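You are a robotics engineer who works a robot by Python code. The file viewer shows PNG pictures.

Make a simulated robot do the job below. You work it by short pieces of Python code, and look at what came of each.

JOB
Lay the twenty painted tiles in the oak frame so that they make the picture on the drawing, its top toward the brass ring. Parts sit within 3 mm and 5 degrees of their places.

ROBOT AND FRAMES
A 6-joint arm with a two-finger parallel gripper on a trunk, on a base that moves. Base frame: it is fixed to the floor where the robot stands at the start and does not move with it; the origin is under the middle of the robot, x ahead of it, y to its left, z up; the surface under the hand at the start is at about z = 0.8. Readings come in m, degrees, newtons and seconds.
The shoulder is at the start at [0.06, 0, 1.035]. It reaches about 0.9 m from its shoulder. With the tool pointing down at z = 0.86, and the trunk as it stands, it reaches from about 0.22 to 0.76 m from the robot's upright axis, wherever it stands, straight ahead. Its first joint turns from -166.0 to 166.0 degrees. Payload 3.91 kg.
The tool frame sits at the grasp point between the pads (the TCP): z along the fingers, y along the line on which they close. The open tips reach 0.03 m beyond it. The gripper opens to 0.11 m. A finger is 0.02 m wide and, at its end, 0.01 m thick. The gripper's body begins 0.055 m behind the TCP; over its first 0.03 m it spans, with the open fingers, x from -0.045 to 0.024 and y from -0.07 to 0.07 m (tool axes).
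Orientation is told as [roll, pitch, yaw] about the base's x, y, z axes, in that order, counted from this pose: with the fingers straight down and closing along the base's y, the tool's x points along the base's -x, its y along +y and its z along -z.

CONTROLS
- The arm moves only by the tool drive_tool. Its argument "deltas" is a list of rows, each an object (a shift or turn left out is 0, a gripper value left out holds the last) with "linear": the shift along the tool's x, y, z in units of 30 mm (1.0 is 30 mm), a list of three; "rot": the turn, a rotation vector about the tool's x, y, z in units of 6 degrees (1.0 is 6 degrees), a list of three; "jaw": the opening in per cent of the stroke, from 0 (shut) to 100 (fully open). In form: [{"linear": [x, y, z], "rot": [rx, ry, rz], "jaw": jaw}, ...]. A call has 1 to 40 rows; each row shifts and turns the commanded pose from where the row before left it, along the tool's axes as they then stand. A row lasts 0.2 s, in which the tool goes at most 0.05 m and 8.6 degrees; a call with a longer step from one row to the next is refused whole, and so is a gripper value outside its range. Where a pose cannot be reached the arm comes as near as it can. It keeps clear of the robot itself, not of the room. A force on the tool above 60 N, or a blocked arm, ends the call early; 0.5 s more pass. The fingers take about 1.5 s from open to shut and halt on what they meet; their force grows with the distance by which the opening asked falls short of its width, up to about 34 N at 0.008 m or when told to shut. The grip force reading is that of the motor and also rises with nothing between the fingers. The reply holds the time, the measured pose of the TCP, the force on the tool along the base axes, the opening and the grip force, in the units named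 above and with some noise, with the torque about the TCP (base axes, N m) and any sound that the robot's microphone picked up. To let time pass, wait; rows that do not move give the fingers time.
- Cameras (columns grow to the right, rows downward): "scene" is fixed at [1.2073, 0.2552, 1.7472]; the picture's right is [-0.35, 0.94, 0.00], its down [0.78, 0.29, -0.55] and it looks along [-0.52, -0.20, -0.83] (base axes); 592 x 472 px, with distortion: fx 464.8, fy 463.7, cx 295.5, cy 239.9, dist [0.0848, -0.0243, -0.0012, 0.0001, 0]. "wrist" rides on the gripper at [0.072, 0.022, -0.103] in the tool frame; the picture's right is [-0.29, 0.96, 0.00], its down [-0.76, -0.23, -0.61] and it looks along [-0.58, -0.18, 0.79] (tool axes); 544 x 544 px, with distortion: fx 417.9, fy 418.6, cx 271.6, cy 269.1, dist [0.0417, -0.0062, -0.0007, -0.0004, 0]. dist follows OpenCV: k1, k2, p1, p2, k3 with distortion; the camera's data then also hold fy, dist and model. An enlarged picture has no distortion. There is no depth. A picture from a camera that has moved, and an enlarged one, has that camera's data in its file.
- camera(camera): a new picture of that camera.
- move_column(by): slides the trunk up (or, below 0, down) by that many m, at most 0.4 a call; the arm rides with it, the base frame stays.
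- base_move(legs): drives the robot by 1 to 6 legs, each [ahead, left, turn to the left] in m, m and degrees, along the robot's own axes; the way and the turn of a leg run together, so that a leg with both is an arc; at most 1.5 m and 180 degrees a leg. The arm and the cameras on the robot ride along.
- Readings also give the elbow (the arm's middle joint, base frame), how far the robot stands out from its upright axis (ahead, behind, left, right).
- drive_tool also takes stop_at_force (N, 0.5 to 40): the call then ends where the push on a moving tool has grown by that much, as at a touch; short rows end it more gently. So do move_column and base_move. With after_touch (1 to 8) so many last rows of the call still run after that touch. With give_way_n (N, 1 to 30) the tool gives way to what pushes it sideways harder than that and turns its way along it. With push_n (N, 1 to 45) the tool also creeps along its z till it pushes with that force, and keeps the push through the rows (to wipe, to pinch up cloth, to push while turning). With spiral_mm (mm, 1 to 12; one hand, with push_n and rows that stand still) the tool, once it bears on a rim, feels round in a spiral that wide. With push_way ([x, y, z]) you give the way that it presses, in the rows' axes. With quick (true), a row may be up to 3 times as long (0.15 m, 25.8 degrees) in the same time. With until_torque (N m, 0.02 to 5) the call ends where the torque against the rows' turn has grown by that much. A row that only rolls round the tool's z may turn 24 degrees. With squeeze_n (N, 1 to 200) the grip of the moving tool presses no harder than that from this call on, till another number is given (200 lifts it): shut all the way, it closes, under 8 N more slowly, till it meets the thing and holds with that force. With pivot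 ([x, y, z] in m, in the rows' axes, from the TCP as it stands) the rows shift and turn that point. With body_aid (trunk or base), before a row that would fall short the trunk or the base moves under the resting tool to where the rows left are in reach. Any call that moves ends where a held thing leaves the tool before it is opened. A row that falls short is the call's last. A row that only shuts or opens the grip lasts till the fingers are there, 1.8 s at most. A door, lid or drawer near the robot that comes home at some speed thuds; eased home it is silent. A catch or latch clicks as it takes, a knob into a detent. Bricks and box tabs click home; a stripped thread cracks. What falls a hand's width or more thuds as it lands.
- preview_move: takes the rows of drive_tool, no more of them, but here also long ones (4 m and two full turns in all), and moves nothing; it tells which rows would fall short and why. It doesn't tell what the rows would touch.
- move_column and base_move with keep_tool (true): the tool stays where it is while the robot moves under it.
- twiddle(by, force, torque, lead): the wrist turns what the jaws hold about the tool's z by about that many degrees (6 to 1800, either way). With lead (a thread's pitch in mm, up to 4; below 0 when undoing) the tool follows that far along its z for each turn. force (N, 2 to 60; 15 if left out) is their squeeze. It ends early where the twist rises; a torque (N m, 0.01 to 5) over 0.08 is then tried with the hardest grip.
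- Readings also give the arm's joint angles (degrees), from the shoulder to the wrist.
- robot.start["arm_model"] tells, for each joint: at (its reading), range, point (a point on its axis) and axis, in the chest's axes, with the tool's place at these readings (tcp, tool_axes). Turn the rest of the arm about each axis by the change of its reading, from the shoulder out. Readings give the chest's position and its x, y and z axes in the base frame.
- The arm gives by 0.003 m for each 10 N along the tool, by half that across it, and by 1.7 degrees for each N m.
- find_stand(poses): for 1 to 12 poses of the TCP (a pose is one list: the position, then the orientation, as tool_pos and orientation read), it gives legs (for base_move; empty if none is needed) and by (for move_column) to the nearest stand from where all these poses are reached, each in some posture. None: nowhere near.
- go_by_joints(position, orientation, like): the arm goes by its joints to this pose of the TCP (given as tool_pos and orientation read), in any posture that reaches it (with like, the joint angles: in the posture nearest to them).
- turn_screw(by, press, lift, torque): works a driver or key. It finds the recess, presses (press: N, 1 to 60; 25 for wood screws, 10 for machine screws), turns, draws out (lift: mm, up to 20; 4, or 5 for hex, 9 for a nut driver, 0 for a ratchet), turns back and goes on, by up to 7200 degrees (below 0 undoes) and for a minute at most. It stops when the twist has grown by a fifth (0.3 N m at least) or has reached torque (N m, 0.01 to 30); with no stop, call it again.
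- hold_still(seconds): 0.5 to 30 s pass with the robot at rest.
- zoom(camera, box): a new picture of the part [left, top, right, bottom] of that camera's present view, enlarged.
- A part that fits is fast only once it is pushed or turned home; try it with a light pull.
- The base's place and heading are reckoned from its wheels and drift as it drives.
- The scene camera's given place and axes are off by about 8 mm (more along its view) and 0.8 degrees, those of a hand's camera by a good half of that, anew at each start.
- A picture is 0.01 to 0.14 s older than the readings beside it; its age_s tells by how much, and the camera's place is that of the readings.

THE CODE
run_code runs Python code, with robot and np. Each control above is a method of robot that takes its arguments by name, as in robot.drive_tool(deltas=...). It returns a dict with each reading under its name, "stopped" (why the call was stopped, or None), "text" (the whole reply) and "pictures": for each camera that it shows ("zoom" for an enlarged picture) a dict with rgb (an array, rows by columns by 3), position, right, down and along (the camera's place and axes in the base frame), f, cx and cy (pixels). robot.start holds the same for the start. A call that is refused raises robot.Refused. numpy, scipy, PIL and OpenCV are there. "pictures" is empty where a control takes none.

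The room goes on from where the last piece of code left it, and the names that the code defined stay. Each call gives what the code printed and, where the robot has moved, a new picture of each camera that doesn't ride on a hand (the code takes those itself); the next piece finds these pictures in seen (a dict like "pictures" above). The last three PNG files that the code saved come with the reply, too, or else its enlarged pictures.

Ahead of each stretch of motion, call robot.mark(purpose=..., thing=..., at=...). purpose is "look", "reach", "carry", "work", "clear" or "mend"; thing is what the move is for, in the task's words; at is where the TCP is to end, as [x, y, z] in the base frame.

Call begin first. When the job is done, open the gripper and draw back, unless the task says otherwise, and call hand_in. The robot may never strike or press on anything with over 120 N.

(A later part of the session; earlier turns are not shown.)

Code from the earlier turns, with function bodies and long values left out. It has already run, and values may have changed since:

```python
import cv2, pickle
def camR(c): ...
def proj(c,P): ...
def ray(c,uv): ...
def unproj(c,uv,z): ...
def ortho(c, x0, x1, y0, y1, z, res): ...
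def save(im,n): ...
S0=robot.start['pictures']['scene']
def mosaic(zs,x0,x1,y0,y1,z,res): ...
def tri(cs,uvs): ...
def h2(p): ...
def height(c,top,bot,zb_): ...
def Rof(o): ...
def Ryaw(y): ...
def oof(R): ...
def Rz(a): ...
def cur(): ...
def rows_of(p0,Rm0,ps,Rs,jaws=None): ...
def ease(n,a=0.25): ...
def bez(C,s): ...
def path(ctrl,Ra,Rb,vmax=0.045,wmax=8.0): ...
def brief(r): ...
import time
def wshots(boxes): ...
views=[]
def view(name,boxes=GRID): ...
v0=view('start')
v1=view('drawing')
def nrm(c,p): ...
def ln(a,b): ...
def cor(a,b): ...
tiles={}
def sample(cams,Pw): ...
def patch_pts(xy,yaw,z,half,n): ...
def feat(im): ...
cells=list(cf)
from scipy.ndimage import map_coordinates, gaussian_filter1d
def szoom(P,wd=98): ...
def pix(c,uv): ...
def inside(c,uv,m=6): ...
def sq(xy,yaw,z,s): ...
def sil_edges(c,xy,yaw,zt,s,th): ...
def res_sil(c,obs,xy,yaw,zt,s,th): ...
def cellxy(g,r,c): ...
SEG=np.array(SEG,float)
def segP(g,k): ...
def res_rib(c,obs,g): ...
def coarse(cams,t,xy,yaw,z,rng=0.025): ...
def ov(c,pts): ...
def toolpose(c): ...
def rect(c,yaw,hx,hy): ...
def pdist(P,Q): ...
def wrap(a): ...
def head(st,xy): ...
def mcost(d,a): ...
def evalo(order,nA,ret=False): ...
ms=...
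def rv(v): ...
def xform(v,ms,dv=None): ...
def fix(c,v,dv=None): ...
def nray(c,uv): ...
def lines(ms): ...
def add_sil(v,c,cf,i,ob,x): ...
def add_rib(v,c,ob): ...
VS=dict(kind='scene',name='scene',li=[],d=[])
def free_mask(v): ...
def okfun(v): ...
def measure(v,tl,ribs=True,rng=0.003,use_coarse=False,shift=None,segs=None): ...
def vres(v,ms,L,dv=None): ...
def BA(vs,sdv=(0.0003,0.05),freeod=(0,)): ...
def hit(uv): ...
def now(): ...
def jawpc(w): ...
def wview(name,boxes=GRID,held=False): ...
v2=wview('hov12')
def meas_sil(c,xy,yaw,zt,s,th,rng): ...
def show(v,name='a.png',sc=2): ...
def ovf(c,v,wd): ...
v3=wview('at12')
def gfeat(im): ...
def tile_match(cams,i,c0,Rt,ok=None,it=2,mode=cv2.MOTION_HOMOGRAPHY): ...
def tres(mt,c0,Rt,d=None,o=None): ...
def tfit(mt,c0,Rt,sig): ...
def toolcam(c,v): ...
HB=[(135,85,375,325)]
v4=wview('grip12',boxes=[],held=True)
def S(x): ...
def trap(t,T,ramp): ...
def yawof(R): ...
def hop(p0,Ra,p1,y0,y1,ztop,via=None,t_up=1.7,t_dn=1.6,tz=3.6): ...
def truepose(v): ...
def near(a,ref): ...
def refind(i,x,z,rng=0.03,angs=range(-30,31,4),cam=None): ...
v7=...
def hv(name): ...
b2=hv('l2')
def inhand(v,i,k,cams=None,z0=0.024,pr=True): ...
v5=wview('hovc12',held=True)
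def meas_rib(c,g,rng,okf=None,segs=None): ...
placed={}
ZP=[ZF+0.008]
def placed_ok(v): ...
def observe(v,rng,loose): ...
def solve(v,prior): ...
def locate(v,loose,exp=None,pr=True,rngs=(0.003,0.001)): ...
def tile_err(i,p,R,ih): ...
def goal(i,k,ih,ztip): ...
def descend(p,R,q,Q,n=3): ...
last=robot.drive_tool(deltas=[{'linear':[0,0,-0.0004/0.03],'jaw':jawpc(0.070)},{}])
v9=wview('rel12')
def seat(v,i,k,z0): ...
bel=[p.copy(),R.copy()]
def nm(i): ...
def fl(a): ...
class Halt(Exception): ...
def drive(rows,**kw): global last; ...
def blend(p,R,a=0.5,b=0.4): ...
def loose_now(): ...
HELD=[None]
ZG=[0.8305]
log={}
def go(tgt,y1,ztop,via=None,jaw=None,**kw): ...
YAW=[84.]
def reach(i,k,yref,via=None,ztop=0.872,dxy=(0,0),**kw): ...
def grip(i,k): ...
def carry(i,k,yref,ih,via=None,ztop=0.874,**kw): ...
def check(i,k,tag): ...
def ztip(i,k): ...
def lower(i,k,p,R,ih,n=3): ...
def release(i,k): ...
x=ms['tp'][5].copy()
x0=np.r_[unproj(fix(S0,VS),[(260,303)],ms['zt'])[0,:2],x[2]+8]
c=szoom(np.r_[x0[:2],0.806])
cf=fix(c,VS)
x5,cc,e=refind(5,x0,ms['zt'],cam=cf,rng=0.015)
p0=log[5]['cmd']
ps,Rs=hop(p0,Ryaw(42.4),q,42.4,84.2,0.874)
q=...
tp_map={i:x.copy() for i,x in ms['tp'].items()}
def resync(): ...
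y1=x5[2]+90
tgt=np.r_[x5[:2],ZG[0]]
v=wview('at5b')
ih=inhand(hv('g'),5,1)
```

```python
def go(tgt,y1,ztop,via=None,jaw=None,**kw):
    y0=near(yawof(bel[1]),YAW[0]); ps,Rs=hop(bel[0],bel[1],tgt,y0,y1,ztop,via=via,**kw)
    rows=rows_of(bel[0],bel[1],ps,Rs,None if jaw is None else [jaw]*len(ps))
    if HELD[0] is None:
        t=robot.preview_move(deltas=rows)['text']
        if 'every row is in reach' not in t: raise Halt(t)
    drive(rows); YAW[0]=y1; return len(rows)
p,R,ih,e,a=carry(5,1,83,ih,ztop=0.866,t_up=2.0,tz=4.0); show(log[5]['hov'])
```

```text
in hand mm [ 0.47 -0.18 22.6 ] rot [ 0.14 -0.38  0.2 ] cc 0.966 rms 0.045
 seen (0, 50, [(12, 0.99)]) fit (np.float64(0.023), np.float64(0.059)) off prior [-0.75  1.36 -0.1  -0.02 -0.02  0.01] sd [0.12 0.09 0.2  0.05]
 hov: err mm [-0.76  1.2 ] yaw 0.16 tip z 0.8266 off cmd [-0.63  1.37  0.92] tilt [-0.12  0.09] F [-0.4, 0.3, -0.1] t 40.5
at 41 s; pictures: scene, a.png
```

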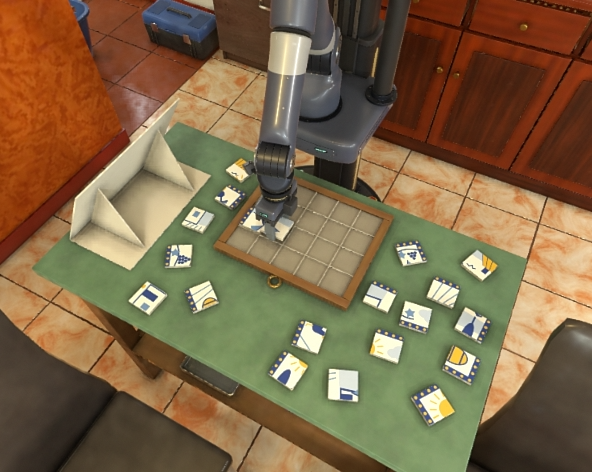

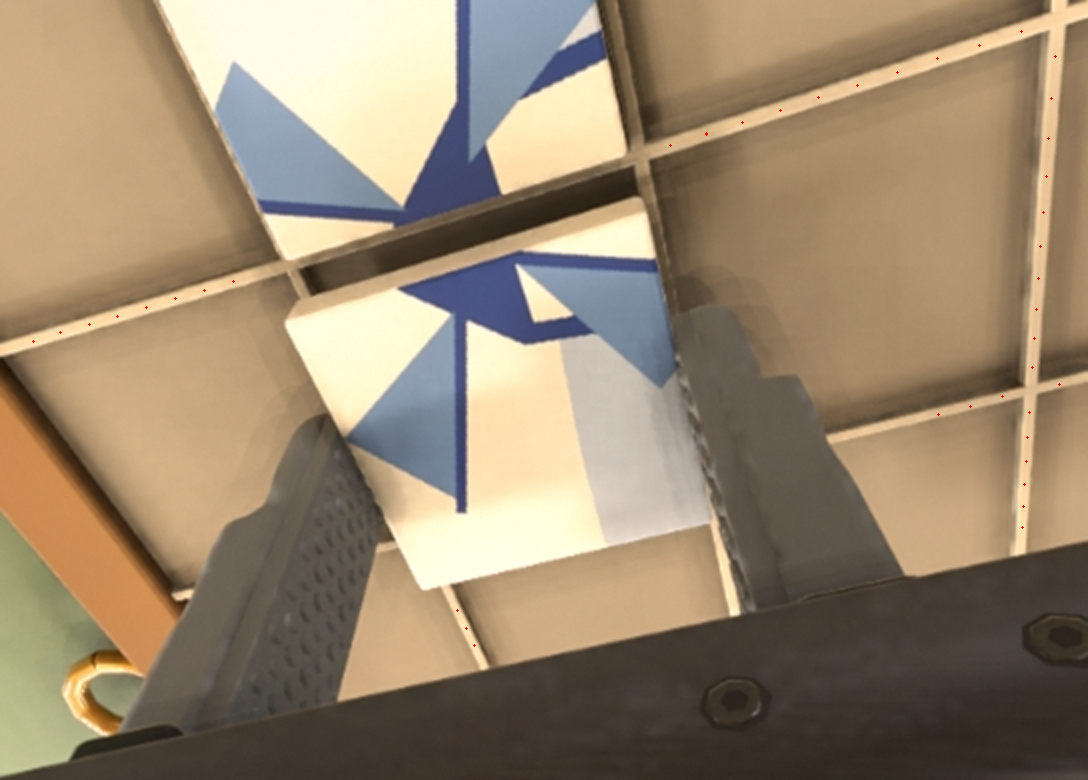

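```python
def edge_obs(c,c0,R1,rng=0.0007,held=True):
    "c in the tool frame; outline of the face, and the foot of the side that faces the camera"
    fl_=c['rgb'].astype(np.float32); out=[]; o=np.arange(-rng,rng,0.00002)
    Ax=R1@np.round(R1.T@np.eye(3))   # tile axes nearest to the tool's x, y, z
    E=[('far',(-1,0),0,np.linspace(-.024,.024,13)),('nearb',(1,0),0.0077,np.linspace(-.024,.024,13)),('left',(0,-1),0,np.r_[np.linspace(-.026,-.017,4),np.linspace(.016,.026,5)]),('right',(0,1),0,np.r_[np.linspace(-.026,-.017,4),np.linspace(.016,.026,5)])]
    for name,(a,b),dz,ss in E:
        n=np.array([a,b,0.]); t=np.array([-b,a,0.])
        for s_ in ss:
            L=n*0.02903+t*s_+[0,0,dz]; Pq=c0+(L+o[:,None,None]*n+np.linspace(-.0006,.0006,5)[None,:,None]*t)@Ax.T
            uv=proj(c,Pq).astype(np.float32)
            if not inside(c,uv,2).all(): continue
            pr=cv2.remap(fl_,uv[...,0],uv[...,1],cv2.INTER_CUBIC).mean(1); gm=np.linalg.norm(gaussian_filter1d(pr,4,axis=0,order=1),axis=1); j=gm.argmax()
            if 3<j<len(o)-4 and gm[j]>0.8: out.append((name,s_,o[j]))
    return out
for v,i in ((v4,12),(b2,12),(v5,12),(log[5]['hov'],5)):
    ih_=inhand(v,i,1); eo=edge_obs(toolcam(v['h'][0],v),*ih_)
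    for nme in ('far','nearb','left','right'): print('   ',nme,np.array([e[2]*1000 for e in eo if e[0]==nme]).round(2))
save(cv2.resize(log[5]['hov']['h'][0]['rgb'],None,fx=2,fy=2,interpolation=cv2.INTER_CUBIC),'a.png'); save(np.hstack([tiles[5]['tpl'],tiles[12]['tpl'],tiles[9]['tpl'],tiles[2]['tpl']]),'b.png')
```

```text
in hand mm [-0.1   0.23 24.46] rot [ 0.01 -0.06 -0.09] cc 0.988 rms 0.01
    far [-0.62 -0.62 -0.62 -0.6  -0.6  -0.56 -0.58 -0.56 -0.58 -0.6  -0.6  -0.6  -0.6 ]
    nearb [0.58 0.58 0.58 0.58 0.58 0.58 0.58 0.58 0.58 0.58 0.58 0.58 0.58]
    left [0.24 0.22 0.3  0.24 0.22 0.22 0.2  0.2  0.18]
    right [-0.32 -0.32 -0.32 -0.36 -0.38 -0.38 -0.38 -0.36 -0.38]
 in hand mm [-0.89  0.24 23.2 ] rot [ 0.01  0.02 -0.21] cc 0.99 rms 0.013
    far [-0.62 -0.62 -0.62 -0.6  -0.6  -0.56 -0.56 -0.56 -0.58 -0.6  -0.6  -0.6  -0.6 ]
    nearb [0.58 0.58 0.58 0.58 0.58 0.58 0.58 0.58 0.58 0.58 0.58 0.58 0.58]
    left [ 0.22  0.22 -0.04  0.22  0.16  0.16  0.16  0.14  0.12]
    right [-0.32 -0.32 -0.32 -0.36 -0.54 -0.38 -0.38 -0.38 -0.38]
 in hand mm [-0.88  0.24 23.16] rot [-0.18 -0.09 -0.16] cc 0.977 rms 0.004
    far [-0.54 -0.54 -0.5  -0.58 -0.58 -0.58 -0.56 -0.62 -0.62 -0.62 -0.6 ]
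    nearb [0.58 0.58 0.58 0.58 0.58 0.58 0.58 0.58 0.6  0.6  0.6  0.6  0.6 ]
    left [ 0.2   0.22 -0.06  0.22  0.2   0.2   0.14  0.14  0.16]
    right [-0.6  -0.58 -0.6  -0.42 -0.5  -0.16 -0.44 -0.44  0.08]
 in hand mm [ 0.47 -0.18 22.6 ] rot [ 0.14 -0.38  0.2 ] cc 0.966 rms 0.045
    far [-0.48 -0.46 -0.46 -0.44 -0.44 -0.44 -0.62]
    nearb [0.5  0.48 0.48 0.5  0.5  0.5  0.5  0.52 0.52 0.52 0.54 0.54 0.54]
    left [-0.36 -0.34 -0.34 -0.32 -0.18 -0.18 -0.16 -0.14 -0.12]
    right [-0.02  0.    0.06  0.04  0.02  0.38  0.42  0.32  0.48]
at 41 s; pictures: a.png, b.png
```

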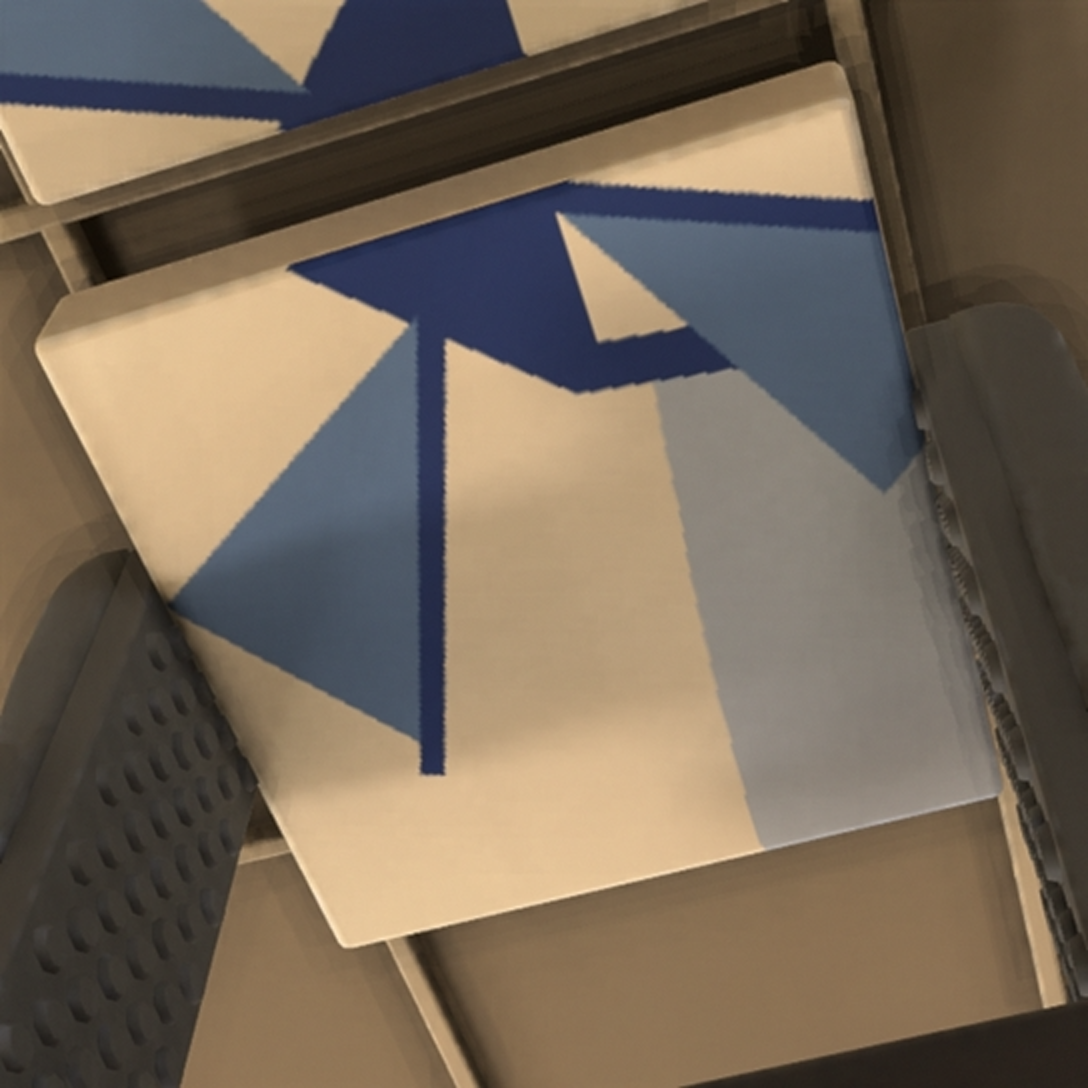

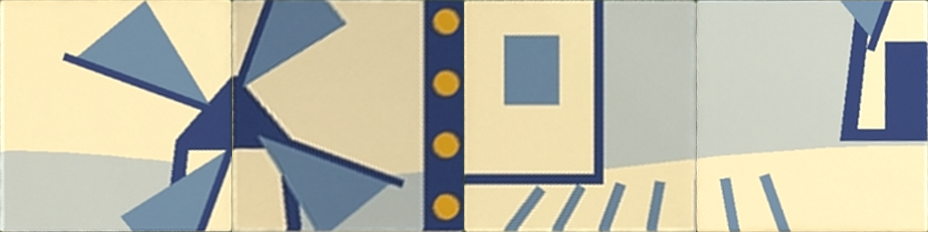

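```python
DZ=0.00055; TIP=0.0315; TH=0.009
for i,t in tiles.items():
    x=tp_map[i]; t['tpl']=sample([fix(t['sz'],VS)],patch_pts(x[:2],x[2],ms['zt']+DZ,0.029,232)).astype(np.float32)
import inspect
HPS=[40]
def tile_match(cams,i,c0,Rt,ok=None,it=2,mode=cv2.MOTION_HOMOGRAPHY):
    n=232; a=(np.arange(n)+0.5)/n*0.058-0.029
    Pw=c0-a[:,None,None]*Rt[:,0]-a[None,:,None]*Rt[:,1]
    m0=np.ones((n,n),bool) if ok is None else ok(Pw); best=None
    for c in cams:
        fr=(inside(c,proj(c,Pw[::8,::8]),2)&m0[::8,::8]).mean()
        if best is None or fr>best[0]+1e-3: best=(fr,c)
    c=best[1]; uv=proj(c,Pw).astype(np.float32); m=inside(c,uv,3)&m0
    m[:8]=m[-8:]=False; m[:,:8]=False; m[:,-8:]=False
    if m.mean()<0.3: return None
    im0=gfeat(cv2.remap(c['rgb'],uv[...,0],uv[...,1],cv2.INTER_CUBIC).astype(np.float32)); tp0=gfeat(tiles[i]['tpl']); mm=m.astype(np.float32)
    def mb(x,s): return cv2.GaussianBlur(x*mm,(0,0),s)/np.maximum(cv2.GaussianBlur(mm,(0,0),s),1e-3)
    W=np.eye(2,3,dtype=np.float32); m8=m.astype(np.uint8); cr=(3,60,1e-5)
    try:
        im,tp=im0/(mb(im0,40)+1),tp0/(mb(tp0,40)+1)
        for sg in (6,2.5): cc,W=cv2.findTransformECC(cv2.GaussianBlur(tp,(0,0),sg),cv2.GaussianBlur(im,(0,0),sg),W,cv2.MOTION_EUCLIDEAN,cr,m8,1)
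        if mode==cv2.MOTION_HOMOGRAPHY: W=np.vstack([W,[0,0,1]]).astype(np.float32)
        # take out the shading: the smooth ratio of picture to aligned template
        for _ in range(2):
            W3=W if W.shape[0]==3 else np.vstack([W,[0,0,1]]); tw=cv2.warpPerspective(tp0,W3.astype(np.float64),(n,n),borderMode=cv2.BORDER_REPLICATE)
            tw=cv2.GaussianBlur(tw,(0,0),1); gy,gx=np.gradient(tw); flat=(cv2.dilate(np.hypot(gx,gy),np.ones((7,7)))<3)*mm*(tw>120)
            gain=(cv2.GaussianBlur(im0*flat.astype(np.float32),(0,0),9)+1e-3*mb(im0,40))/(cv2.GaussianBlur(tw*flat.astype(np.float32),(0,0),9)+1e-3*mb(tw,40)+1e-6)
            im=(im0/np.maximum(gain,0.05)).astype(np.float32)
            cc,W=cv2.findTransformECC(cv2.GaussianBlur(tp0,(0,0),1.3),cv2.GaussianBlur(im,(0,0),1.3),W,mode,cr,m8,1)
    except cv2.error: return None
    if W.shape[0]==2: W=np.vstack([W,[0,0,1]])
    tb=cv2.GaussianBlur(tp0,(0,0),1.2); gy,gx=np.gradient(tb); gm=np.hypot(gx,gy)*cv2.erode(m8,np.ones((5,5),np.uint8))
    P=[];Nn=[]
    for r in range(8,224,18):
        for q in range(8,224,18):
            b=gm[r:r+18,q:q+18]; j=np.unravel_index(b.argmax(),b.shape)
            if b[j]>max(0.25*gm.max(),4): P.append((q+j[1],r+j[0])); Nn.append((gx[r+j[0],q+j[1]]/b[j],gy[r+j[0],q+j[1]]/b[j]))
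    if len(P)<4: return None
    P=np.array(P,float); Nn=np.array(Nn); Q=np.c_[P,np.ones(len(P))]@W.T; Q=Q[:,:2]/Q[:,2:]
    tm=lambda P:np.stack([0.029-(P[:,1]+0.5)*0.00025,0.029-(P[:,0]+0.5)*0.00025,0*P[:,0]],1)
    Xw=c0+tm(Q)@Rt.T; d=Xw-c['position']; d/=np.linalg.norm(d,axis=1)[:,None]
    return dict(i=i,cc=cc,P=tm(P),N=np.stack([-Nn[:,1],-Nn[:,0],0*Nn[:,0]],1),d=d,o=np.array(c['position']),fr=m.mean())
for v,i in ((v3,12),(v4,12),(v7,12),(b2,12),(v5,12),(log[5]['at'],5),(log[5]['hov'],5)):
    ih_=inhand(v,i,1); eo=edge_obs(toolcam(v['h'][0],v),*ih_,rng=0.001)
    print('     edges',[(nme,np.median([e[2]*1000 for e in eo if e[0]==nme]).round(2)) for nme in ('far','nearb','left','right')])
del placed[12]; s=seat(v9,12,1,0.026); p,R=truepose(v9); c,e,a=tile_err(12,p,R,s); print(c,e,a); placed[12]=np.r_[c[:2],ms['g'][2]+a]
```

```text
in hand mm [ 0.44  0.76 25.05] rot [ 0.08 -0.07 -0.03] cc 0.998 rms 0.013
     edges [('far', np.float64(-0.4)), ('nearb', np.float64(0.28)), ('left', np.float64(-0.16)), ('right', np.float64(0.04))]
 in hand mm [ 0.26 -0.18 24.51] rot [ 0.02 -0.09 -0.09] cc 0.997 rms 0.015
     edges [('far', np.float64(-0.42)), ('nearb', np.float64(0.28)), ('left', np.float64(-0.16)), ('right', np.float64(0.04))]
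 in hand mm [-0.7  -0.92 22.52] rot [ 0.01 -0.01 -0.17] cc 0.998 rms 0.013
     edges [('far', np.float64(-0.42)), ('nearb', np.float64(0.26)), ('left', np.float64(-0.2)), ('right', np.float64(0.02))]
 in hand mm [-0.54 -0.17 23.28] rot [-0.02 -0.06 -0.2 ] cc 0.997 rms 0.017
     edges [('far', np.float64(-0.44)), ('nearb', np.float64(0.28)), ('left', np.float64(-0.2)), ('right', np.float64(0.04))]
 in hand mm [-0.5  -0.16 23.2 ] rot [-0.09 -0.04 -0.16] cc 0.997 rms 0.013
     edges [('far', np.float64(-0.48)), ('nearb', np.float64(0.28)), ('left', np.float64(-0.2)), ('right', np.float64(-0.06))]
 in hand mm [ 2.54 -0.81 23.91] rot [0.16 0.33 0.17] cc 0.999 rms 0.017
     edges [('far', np.float64(-0.32)), ('nearb', np.float64(0.2)), ('left', np.float64(-0.18)), ('right', np.float64(-0.06))]
 in hand mm [ 0.79 -0.08 22.5 ] rot [ 0.08 -0.03  0.11] cc 0.997 rms 0.013
     edges [('far', np.float64(-0.5)), ('nearb', np.float64(0.22)), ('left', np.float64(-0.18)), ('right', np.float64(-0.02))]
 below hand mm [-1.55  0.44 25.86] rot [ 0.15  0.35 -0.13] cc 0.997
[ 0.6174 -0.0885  0.8208] [-0. -0.] -0.10224832305277687
at 41 s; pictures: none, as the robot has not moved
```

```python
ZP[0]=0.8208
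def ztip(i,k):
    r,c=tiles[i]['cell']; occ={tiles[j]['cell'] for j in placed if j!=i}; z=0.8146
    for n in ([(r,c-1),(r,c+1)] if k%2==0 else [(r-1,c),(r+1,c)]):
        if n in occ: z=max(z,ZP[0])
        elif n not in cells: z=max(z,0.8168)
    return z+0.0009
def carry(i,k,yref,ih,via=None,ztop=0.866,t_up=2.0,tz=4.0,**kw):
    q,Q=goal(i,k,ih,0); y1=near(yawof(Q),yref); q[2]=ZP[0]+0.004+TH+ih[0][2]
    robot.mark(purpose='carry',thing=nm(i),at=fl(np.r_[q[:2],ztip(i,k)+TIP]))
    n=go(q,y1,ztop,via,t_up=t_up,tz=tz,**kw); return check(i,k,'hov')
v=log[5]['hov']; ih=inhand(v,5,1); p,R=locate(v,loose_now(),exp=bel[0]); print(tile_err(5,p,R,ih))
robot.mark(purpose='carry',thing=nm(5),at=fl(goal(5,1,ih,ztip(5,1))[0]))
p,R,ih,e,a=lower(5,1,p,R,ih)
if np.abs(e).max()<0.0005 and abs(a)<0.4: v=release(5,1); show(v)
```

```text
in hand mm [ 0.79 -0.08 22.5 ] rot [ 0.08 -0.03  0.11] cc 0.997 rms 0.013
 seen (0, 50, [(12, 1.0)]) fit (np.float64(0.023), np.float64(0.044)) off prior [-0.74  1.38 -0.09 -0.02 -0.01  0.01] sd [0.13 0.09 0.2  0.05]
(array([ 0.623 , -0.026 ,  0.8346]), array([-0.0008,  0.0009]), np.float64(0.24903298666578166))
 in hand mm [ 0.8  -0.08 22.46] rot [0.1  0.02 0.12] cc 0.997 rms 0.018
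 seen (0, 39, [(12, 1.0)]) fit (np.float64(0.022), np.float64(0.065)) off prior [ 0.04  1.01  0.82  0.01  0.02 -0.12] sd [0.12 0.09 0.25 0.05]
 low: err mm [ 0.56 -0.43] yaw -0.32 tip z 0.8158 off cmd [-0.03  0.73  1.22] tilt [ 0.16 -0.41] F [0.7, 0.0, -0.9] t 41.5
at 42 s; pictures: scene, 244_zoom.png, 245_zoom.png, 246_zoom.png
```

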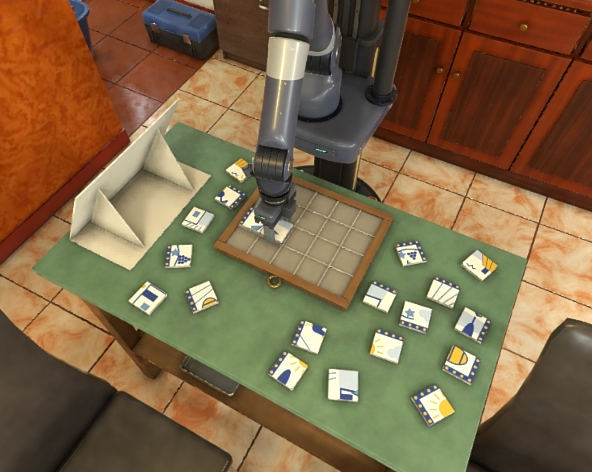

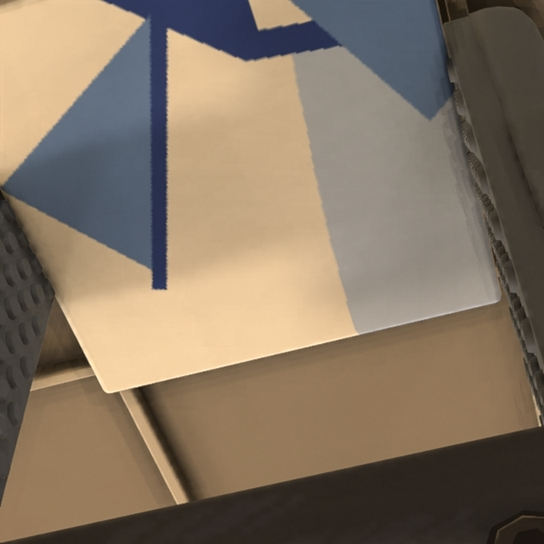

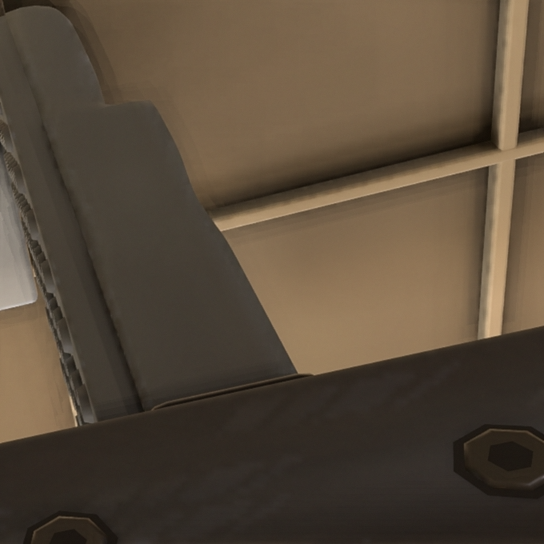

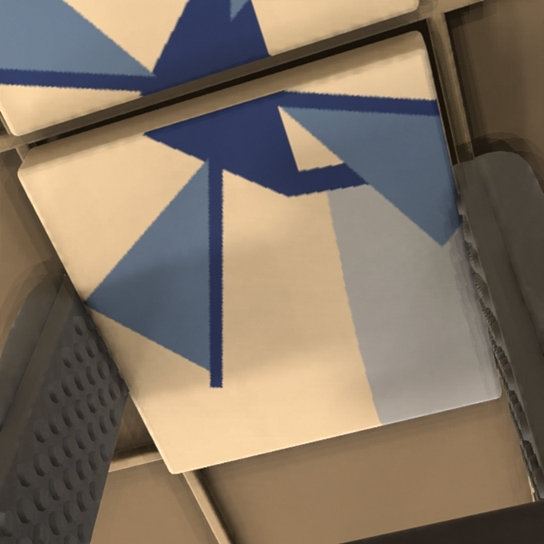

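```python
p,R,ih,e,a=check(5,1,'low')
print(oof(bel[1]))
if np.abs(e).max()+abs(a)*0.0005<0.00078: v=release(5,1); show(v); p,R=truepose(v); print(p,oof(R))
```

```text
in hand mm [ 0.77 -0.09 22.54] rot [ 0.14 -0.    0.12] cc 0.997 rms 0.024
 seen (0, 39, [(12, 0.99)]) fit (np.float64(0.024), np.float64(0.067)) off prior [ 0.04  1.01  0.82  0.01  0.02 -0.13] sd [0.12 0.09 0.26 0.05]
 low: err mm [ 0.57 -0.4 ] yaw -0.32 tip z 0.8158 off cmd [-0.04  0.73  1.22] tilt [ 0.16 -0.41] F [0.7, 0.0, -0.9] t 41.5
[ 0.1091 -0.0943 84.1301]
 below hand mm [ 0.81 -0.03 27.  ] rot [ 0.28 -0.1  -0.32] cc 0.998
 LAID 5 (1, 3) err mm [0.31 0.01] yaw 0.14 top z 0.8205 tilt 0.45 w 0.0701
[ 0.6242 -0.0264  0.8475] [ 0.2197 -0.3476 83.9845]
at 42 s; pictures: scene, a.png
```

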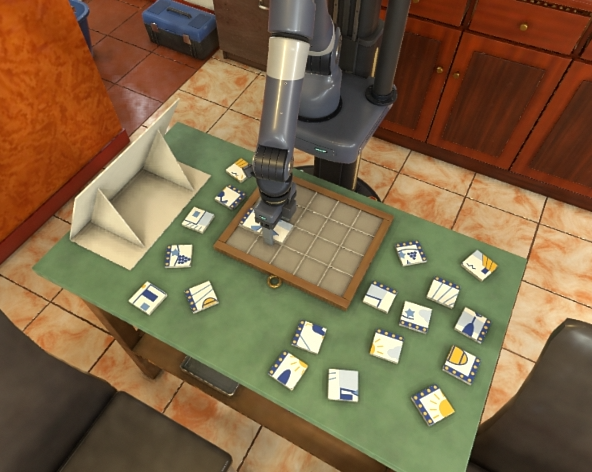

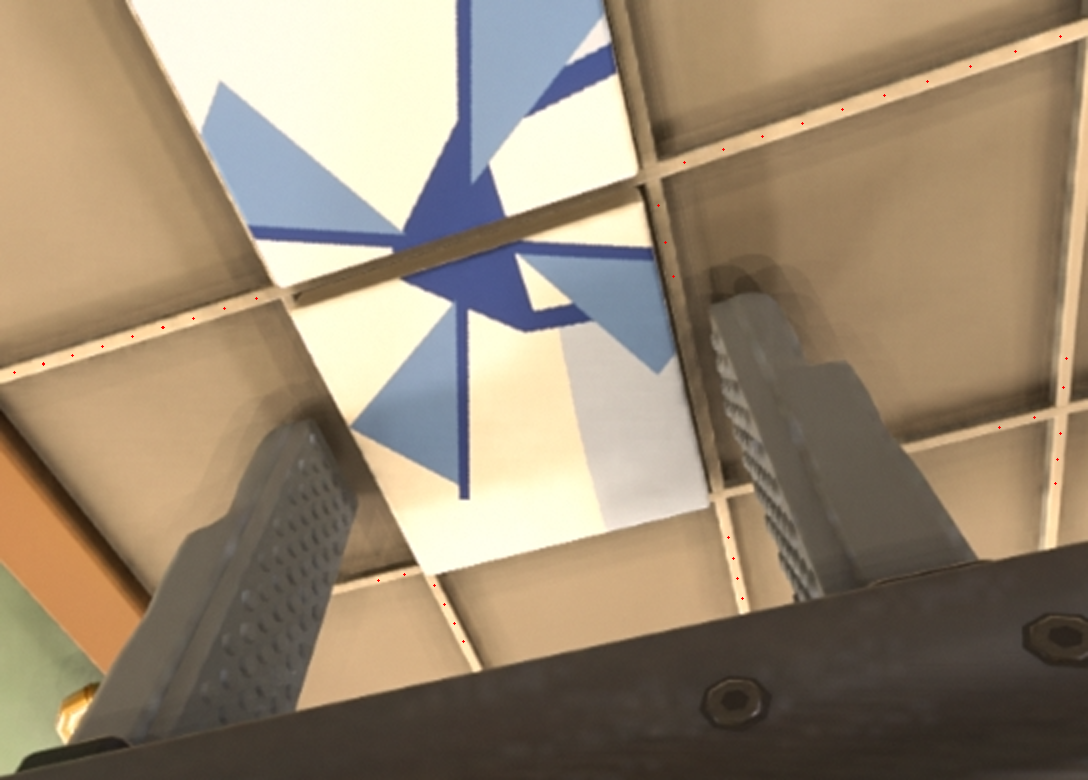

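```python
def to_rel(x,g): return np.r_[(Rz(-g[2])@np.r_[x[:2]-g[:2],0])[:2],x[2]-g[2]]
def from_rel(r,g): return np.r_[g[:2]+(Rz(g[2])@np.r_[r[:2],0])[:2],r[2]+g[2]]
ms['tp'][5]=tp_map[5].copy()
va=[v for v in views if v['name']=='at5'][0]
def remeasure_at(v,i,s):
    p,R=v['tp']; x=ms['tp'][i]; c=p+R@s[0]; v['dv']=np.r_[np.r_[x[:2],ms['zt']+DZ]-c,0,0,0]
    od=ms['od'][v['stand']]; v['dv'][:3]-=truepose(dict(v,dv=np.zeros(6)))[0]-p
    return measure(v,[j for j in tiles if j not in v.get('gone',())],ribs=False,rng=0.0015)
va['gone']=(12,); print(remeasure_at(va,5,inhand(va,5,1)))
BAV=[VS,v0,v1,v2,v3,v5,v9,va,log[5]['hov'],log[5]['rel']]
def reBA(**kw):
    g0=ms['g'].copy(); rel={i:to_rel(x,g0) for i,x in placed.items()}
    BA(BAV,sdv=(0.0008,0.1),**kw); g=ms['g']
    for i in placed: placed[i]=from_rel(rel[i]*[g[3]/g0[3],g[3]/g0[3],1],g)
    ZP[0]+=g[4]-g0[4]
    b=from_rel(to_rel(np.r_[bel[0][:2],0],g0),g); bel[0]=np.r_[b[:2],bel[0][2]+g[4]-g0[4]]; bel[1]=Rz(g[2]-g0[2])@bel[1]
def ztip(i,k):
    r,c=tiles[i]['cell']; occ={tiles[j]['cell'] for j in placed if j!=i}; z=ZP[0]-0.0062
    for n in ([(r,c-1),(r,c+1)] if k%2==0 else [(r-1,c),(r+1,c)]):
        if n in occ: z=max(z,ZP[0])
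        elif n not in cells: z=max(z,ZP[0]-0.004)
    return z+0.0009
t0=time.time(); reBA(); print(time.time()-t0,ZP,bel[0],oof(bel[1]))
```

```text
in hand mm [ 2.19 -1.33 24.12] rot [-0.11  0.17  0.03] cc 0.998 rms 0.028
{5: 45}
sc [ 0.003  -0.0023 -0.009   0.0814  0.4041  1.2285] 
wc [-0.0035  0.0033  0.001   0.0143  0.0247  0.1334] +- [0.0004 0.0003 0.0006 0.0733 0.0728 0.095 ] 
zt 0.8061 +- 0.0007 s 0.05803 th 0.00771 g [ 0.5998  0.0369 -5.9308  0.0618  0.8145] +- [0.0004 0.0004 0.0849 0.0001 0.0007] 
od {0: array([ 0.0029, -0.0028, -0.2576]), 1: array([0., 0., 0.]), 2: array([0., 0., 0.])}
scene 1377 med mm 0.038 p90 0.103 None
start 214 med mm 0.038 p90 0.102 [ 0.     -0.      0.0001 -0.0236 -0.0764 -0.0043]
drawing 87 med mm 0.072 p90 0.806 [-0.0003 -0.0001 -0.0002 -0.0705  0.0076  0.0689]
hov12 53 med mm 0.019 p90 0.046 [ 0.0004  0.0006  0.0005  0.0203 -0.0219 -0.0234]
at12 37 med mm 0.024 p90 0.044 [ 0.0002 -0.0008 -0.0006 -0.0047  0.0153  0.0054]
hovc12 26 med mm 0.015 p90 0.058 [ 0.     -0.0006 -0.0003 -0.0156 -0.0035 -0.007 ]
rel12 18 med mm 0.035 p90 0.057 [-0.0009 -0.0003  0.0013  0.0147  0.0262 -0.007 ]
at5 45 med mm 0.015 p90 0.033 [ 0.0006  0.0005 -0.0005  0.0135  0.0021 -0.0174]
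hov5 50 med mm 0.018 p90 0.042 [-0.0001  0.0009 -0.0006 -0.0189 -0.0339  0.0265]
rel5 50 med mm 0.023 p90 0.071 [-0.     -0.0001  0.0005 -0.0058  0.0439 -0.0844]
6.893815994262695 [np.float64(0.8208137834818384)] [ 0.6247 -0.0278  0.8468] [ 0.1533 -0.1956 83.9696]
at 42 s; pictures: none, as the robot has not moved
```

```python
ZG[0]=0.8298
def grip(i,k,s):
    c=s[0]; dz=c[2]-0.0231; rows=[]
    if dz>0.0006 or abs(c[1])>0.003 or abs(c[0])>0.004: rows.append({'linear':[c[0]/0.03,(c[1]+0.0002)/0.03,max(dz,0)/0.03]})
    else: dz=0
    drive(rows+[{'jaw':0}]+[{'linear':[0,0,-0.003/0.03]}]*2); HELD[0]=i
    if not 0.055<last['width']<0.0595: raise Halt('width %s'%last['width'])
    ih=inhand(hv('g'),i,k)
    if ih is None or ih[0][2]>0.0242: raise Halt('shallow')
    return ih
def lower(i,k,p,R,ih,n=3,gain=0.75):
    q,Q=goal(i,k,ih,ztip(i,k)); q[:2]=p[:2]+gain*(q-p)[:2]
    dy=wrap(yawof(Q)-yawof(R)); Q=Rz(gain*dy)@R
    drive(descend(p,R,q,Q,n)); return check(i,k,'low')
def fits(e,a,lim=0.00075): return np.abs(e).max()+abs(a)*0.0005<lim
def setin(i,k,st):
    p,R,ih,e,a=st; p,R,ih,e,a=lower(i,k,p,R,ih)
    for _ in range(2):
        if fits(e,a) and p[2]-TIP<ztip(i,k)+0.0015: break
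        p,R,ih,e,a=lower(i,k,p,R,ih,n=1,gain=0.7)
    if not fits(e,a): raise Halt('not aligned')
    return release(i,k)
def cycle(i,k,yp,yc,via1=None,via2=None,**kw):
    v,s=reach(i,k,yp,via=via1,**kw); s=inhand(v,i,k)
    if s is None or abs(s[0][1])>0.005 or not 0.0215<s[0][2]<0.0262: raise Halt('check')
    ih=grip(i,k,s); st=carry(i,k,yc,ih,via=via2); return setin(i,k,st)
def reach(i,k,yref,via=None,ztop=0.868,dxy=(0,0),**kw):
    x=ms['tp'][i]; y1=near(x[2]+90*k,yref); tgt=np.r_[x[:2]+dxy,ZG[0]]
    robot.mark(purpose='reach',thing=nm(i),at=fl(tgt))
    n=go(tgt,y1,ztop,via,**kw)
    v=wview('at%d'%i); v['h']=wshots(HB); v['gone']=tuple(placed)
    print('tile',i,'rows',n,'t',last['t'],'pos-cmd',((np.array(last['tool_pos'])-tgt)*1000).round(1),'ori',last['orientation'],round(y1,1),'F',last['contact_force'],'q',last['joint angles'])
    log[i]=dict(at=v,k=k,cmd=tgt); blend(None,truepose(v)[1],b=0.25)
    return v,None
v=cycle(6,3,47,-97); show(v)
```

```text
tile 6 rows 11 t 44.7 pos-cmd [ 0.4 -0.1  1. ] ori [0.1, -0.1, 48.1] 47.9 F [-0.6, -1.0, 1.1] q [-5.2, 70.1, 0.0, 41.2, 0.2, 68.6, -50.2]
 in hand mm [ 0.82  0.62 23.03] rot [0.24 0.05 0.23] cc 0.997 rms 0.003
 in hand mm [ 1.1  -0.19 23.36] rot [0.14 0.16 0.07] cc 0.997 rms 0.013
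 in hand mm [ 0.98 -0.27 23.62] rot [ 0.04 -0.2  -0.04] cc 0.995 rms 0.016
 seen (0, 8, []) fit (np.float64(0.015), np.float64(0.025)) off prior [ 0.42  1.09 -0.31  0.01  0.01  0.08] sd [0.24 0.54 0.58 0.27]
 hov: err mm [-0.59  1.65] yaw 0.43 tip z 0.8257 off cmd [-0.3   1.82 -0.01] tilt [-0.05 -0.02] F [-0.1, 0.4, -1.3] t 51.0
 in hand mm [ 0.99 -0.27 23.6 ] rot [ 0.02 -0.18 -0.04] cc 0.996 rms 0.015
 seen (0, 9, []) fit (np.float64(0.013), np.float64(0.022)) off prior [ 0.3   0.96 -0.28  0.01  0.01  0.07] sd [0.24 0.5  0.51 0.27]
 low: err mm [-0.09  0.5 ] yaw -0.06 tip z 0.8177 off cmd [-0.21  1.85 -0.01] tilt [-0.07  0.07] F [-0.1, -0.5, -1.0] t 51.9
 below hand mm [ 0.52 -0.29 28.66] rot [-0.11 -0.22 -1.18] cc 0.997
 LAID 6 (3, 3) err mm [-0.25 -0.48] yaw 1.02 top z 0.8203 tilt 0.18 w 0.0697
at 53 s; pictures: scene, a.png
```

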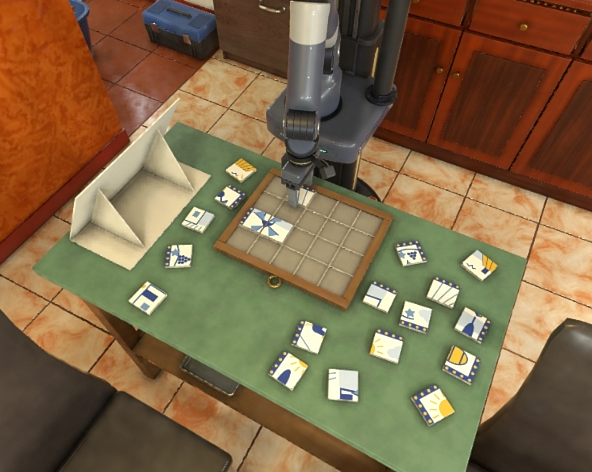

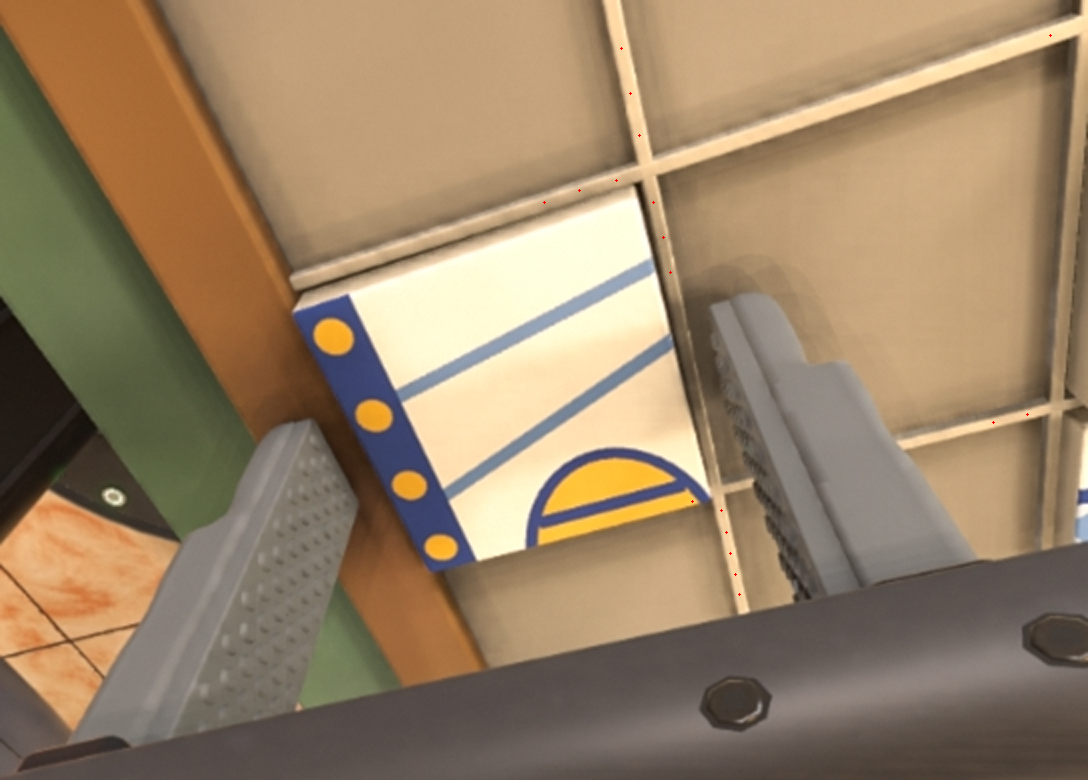

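```python
def meas_rib(c,g,rng,okf=None,segs=None):
    obs=[]; fl_=c['rgb'].astype(np.float32).sum(2); o=np.arange(-rng-0.0016,rng+0.0016,0.00005); fs=np.linspace(0.08,0.92,10)
    for k in (range(len(SEG)) if segs is None else segs):
        A_,B_=segP(g,k); t=(B_-A_)/np.linalg.norm(B_-A_); n=np.array([-t[1],t[0],0])
        if n@(A_-c['position'])<0: n=-n      # n points away from the camera
        Q=A_+(B_-A_)*fs[:,None]; E=Q[:,None]+o[[0,len(o)//2,-1],None]*n
        good=inside(c,proj(c,E),3).all(1)
        if not good.any(): continue
        if okf is not None: good&=okf(E).all(1)
        for q in Q[good]:
            uv=proj(c,q+o[:,None,None]*n+np.linspace(-0.001,0.001,5)[None,:,None]*t).astype(np.float32)
            pr=cv2.remap(fl_,uv[...,0],uv[...,1],cv2.INTER_LINEAR).mean(1); d=gaussian_filter1d(pr,2.5,order=1); best=(0,)
            for wd in range(33,54):
                s=np.minimum(d[:-wd],-d[wd:]); s2=s+0.15*(d[:-wd]-d[wd:]); j=s2.argmax()
                if s2[j]>best[0]: best=(s2[j],j,wd,s[j])
            if len(best)>1 and best[3]>=0.006*pr.max() and 37<=best[2]<=49:
                _,j,wd,_=best; obs.append((k,proj(c,q+n*(o[j]+o[j+wd])/2),wd*0.05)); continue
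            j=30+d[30:-2].argmin()      # the far edge alone
            if -d[j]>0.008*pr.max() and pr[j-28:j-6].min()>pr[min(j+8,len(o)-1)]*1.08 and j<len(o)-4:
                obs.append((k,proj(c,q+n*(o[j]-0.00106)),0))
    return obs
v=log[6]['rel']; x6=placed.pop(6); 
for tag in ('hov','low','rel'):
    v=log[6][tag]; p0,_=truepose(v); p,R=locate(v,[j for j in loose_now() if j!=6],exp=p0); print(((p-p0)*1000).round(2))
s=seat(v,6,3,0.028); c,e,a=tile_err(6,p,R,s); print(c,e*1000,a); placed[6]=np.r_[c[:2],ms['g'][2]+a]; show(v,'b.png')
v=cycle(8,0,-66,-6); show(v)
```

```text
seen (0, 19, []) fit (np.float64(0.024), np.float64(0.025)) off prior [ 0.49  0.64 -0.01  0.   -0.01 -0.06] sd [0.21 0.26 0.47 0.21]
[-0.08  0.45  0.29]
 seen (0, 18, []) fit (np.float64(0.01), np.float64(0.027)) off prior [ 0.35  0.38 -0.07  0.   -0.   -0.04] sd [0.22 0.26 0.45 0.21]
[-0.06  0.35  0.21]
 seen (0, 46, []) fit (np.float64(0.056), np.float64(0.518)) off prior [ 0.53 -0.2  -1.76  0.04 -0.03 -0.04] sd [0.12 0.15 0.39 0.08]
[ 0.01 -0.06 -1.37]
 below hand mm [ 0.52 -0.29 28.66] rot [-0.11 -0.21 -1.18] cc 0.997
[ 0.501  -0.0154  0.8189] [-0.2168 -0.5165] 0.9694827175830198
tile 8 rows 13 t 55.5 pos-cmd [1.2 0.2 1.1] ori [0.1, 0.1, -65.4] -65.4 F [-0.7, 0.1, -0.2] q [5.2, 60.6, 0.0, 61.2, 0.2, 58.2, 52.9]
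 in hand mm [-0.05 -1.24 23.79] rot [ 0.06  0.01 -0.03] cc 0.995 rms 0.014
 in hand mm [ 0.38 -0.09 22.94] rot [-0.03 -0.16 -0.03] cc 0.99 rms 0.018
 in hand mm [ 0.46 -0.06 22.83] rot [ 0.04  0.   -0.03] cc 0.997 rms 0.005
 seen (0, 24, [(12, 1.0), (5, 1.0)]) fit (np.float64(0.035), np.float64(0.095)) off prior [ 0.61  0.54 -0.29 -0.04  0.01 -0.13] sd [0.1  0.14 0.17 0.06]
 hov: err mm [0.37 0.55] yaw -0.16 tip z 0.8256 off cmd [0.4  0.48 0.38] tilt [ 0.01 -0.25] F [-0.6, -0.2, 0.2] t 59.9
 in hand mm [ 0.46 -0.06 22.83] rot [ 0.04  0.01 -0.03] cc 0.997 rms 0.006
 seen (0, 18, [(5, 1.0)]) fit (np.float64(0.013), np.float64(0.054)) off prior [ 0.43  0.86 -0.13 -0.01  0.    0.11] sd [0.12 0.14 0.26 0.09]
 low: err mm [0.01 0.75] yaw 0.37 tip z 0.8154 off cmd [0.38 1.12 0.27] tilt [-0.04 -0.21] F [-0.2, 0.0, -1.2] t 60.7
 in hand mm [ 0.46 -0.06 22.83] rot [ 0.05  0.   -0.03] cc 0.997 rms 0.005
 seen (0, 17, [(5, 1.0)]) fit (np.float64(0.012), np.float64(0.056)) off prior [ 0.69  0.97 -0.36 -0.01  0.    0.02] sd [0.12 0.14 0.27 0.09]
 low: err mm [0.14 0.22] yaw -0.09 tip z 0.8152 off cmd [0.5  1.09 0.  ] tilt [ 0.01 -0.1 ] F [0.2, 0.0, -0.4] t 61.1
 below hand mm [ 0.4  -0.22 26.28] rot [ 0.02  0.15 -0.02] cc 0.998
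 LAID 8 (0, 3) err mm [ 0.17 -0.18] yaw -0.2 top z 0.8209 tilt 0.09 w 0.07
at 62 s; pictures: scene, b.png, a.png
```

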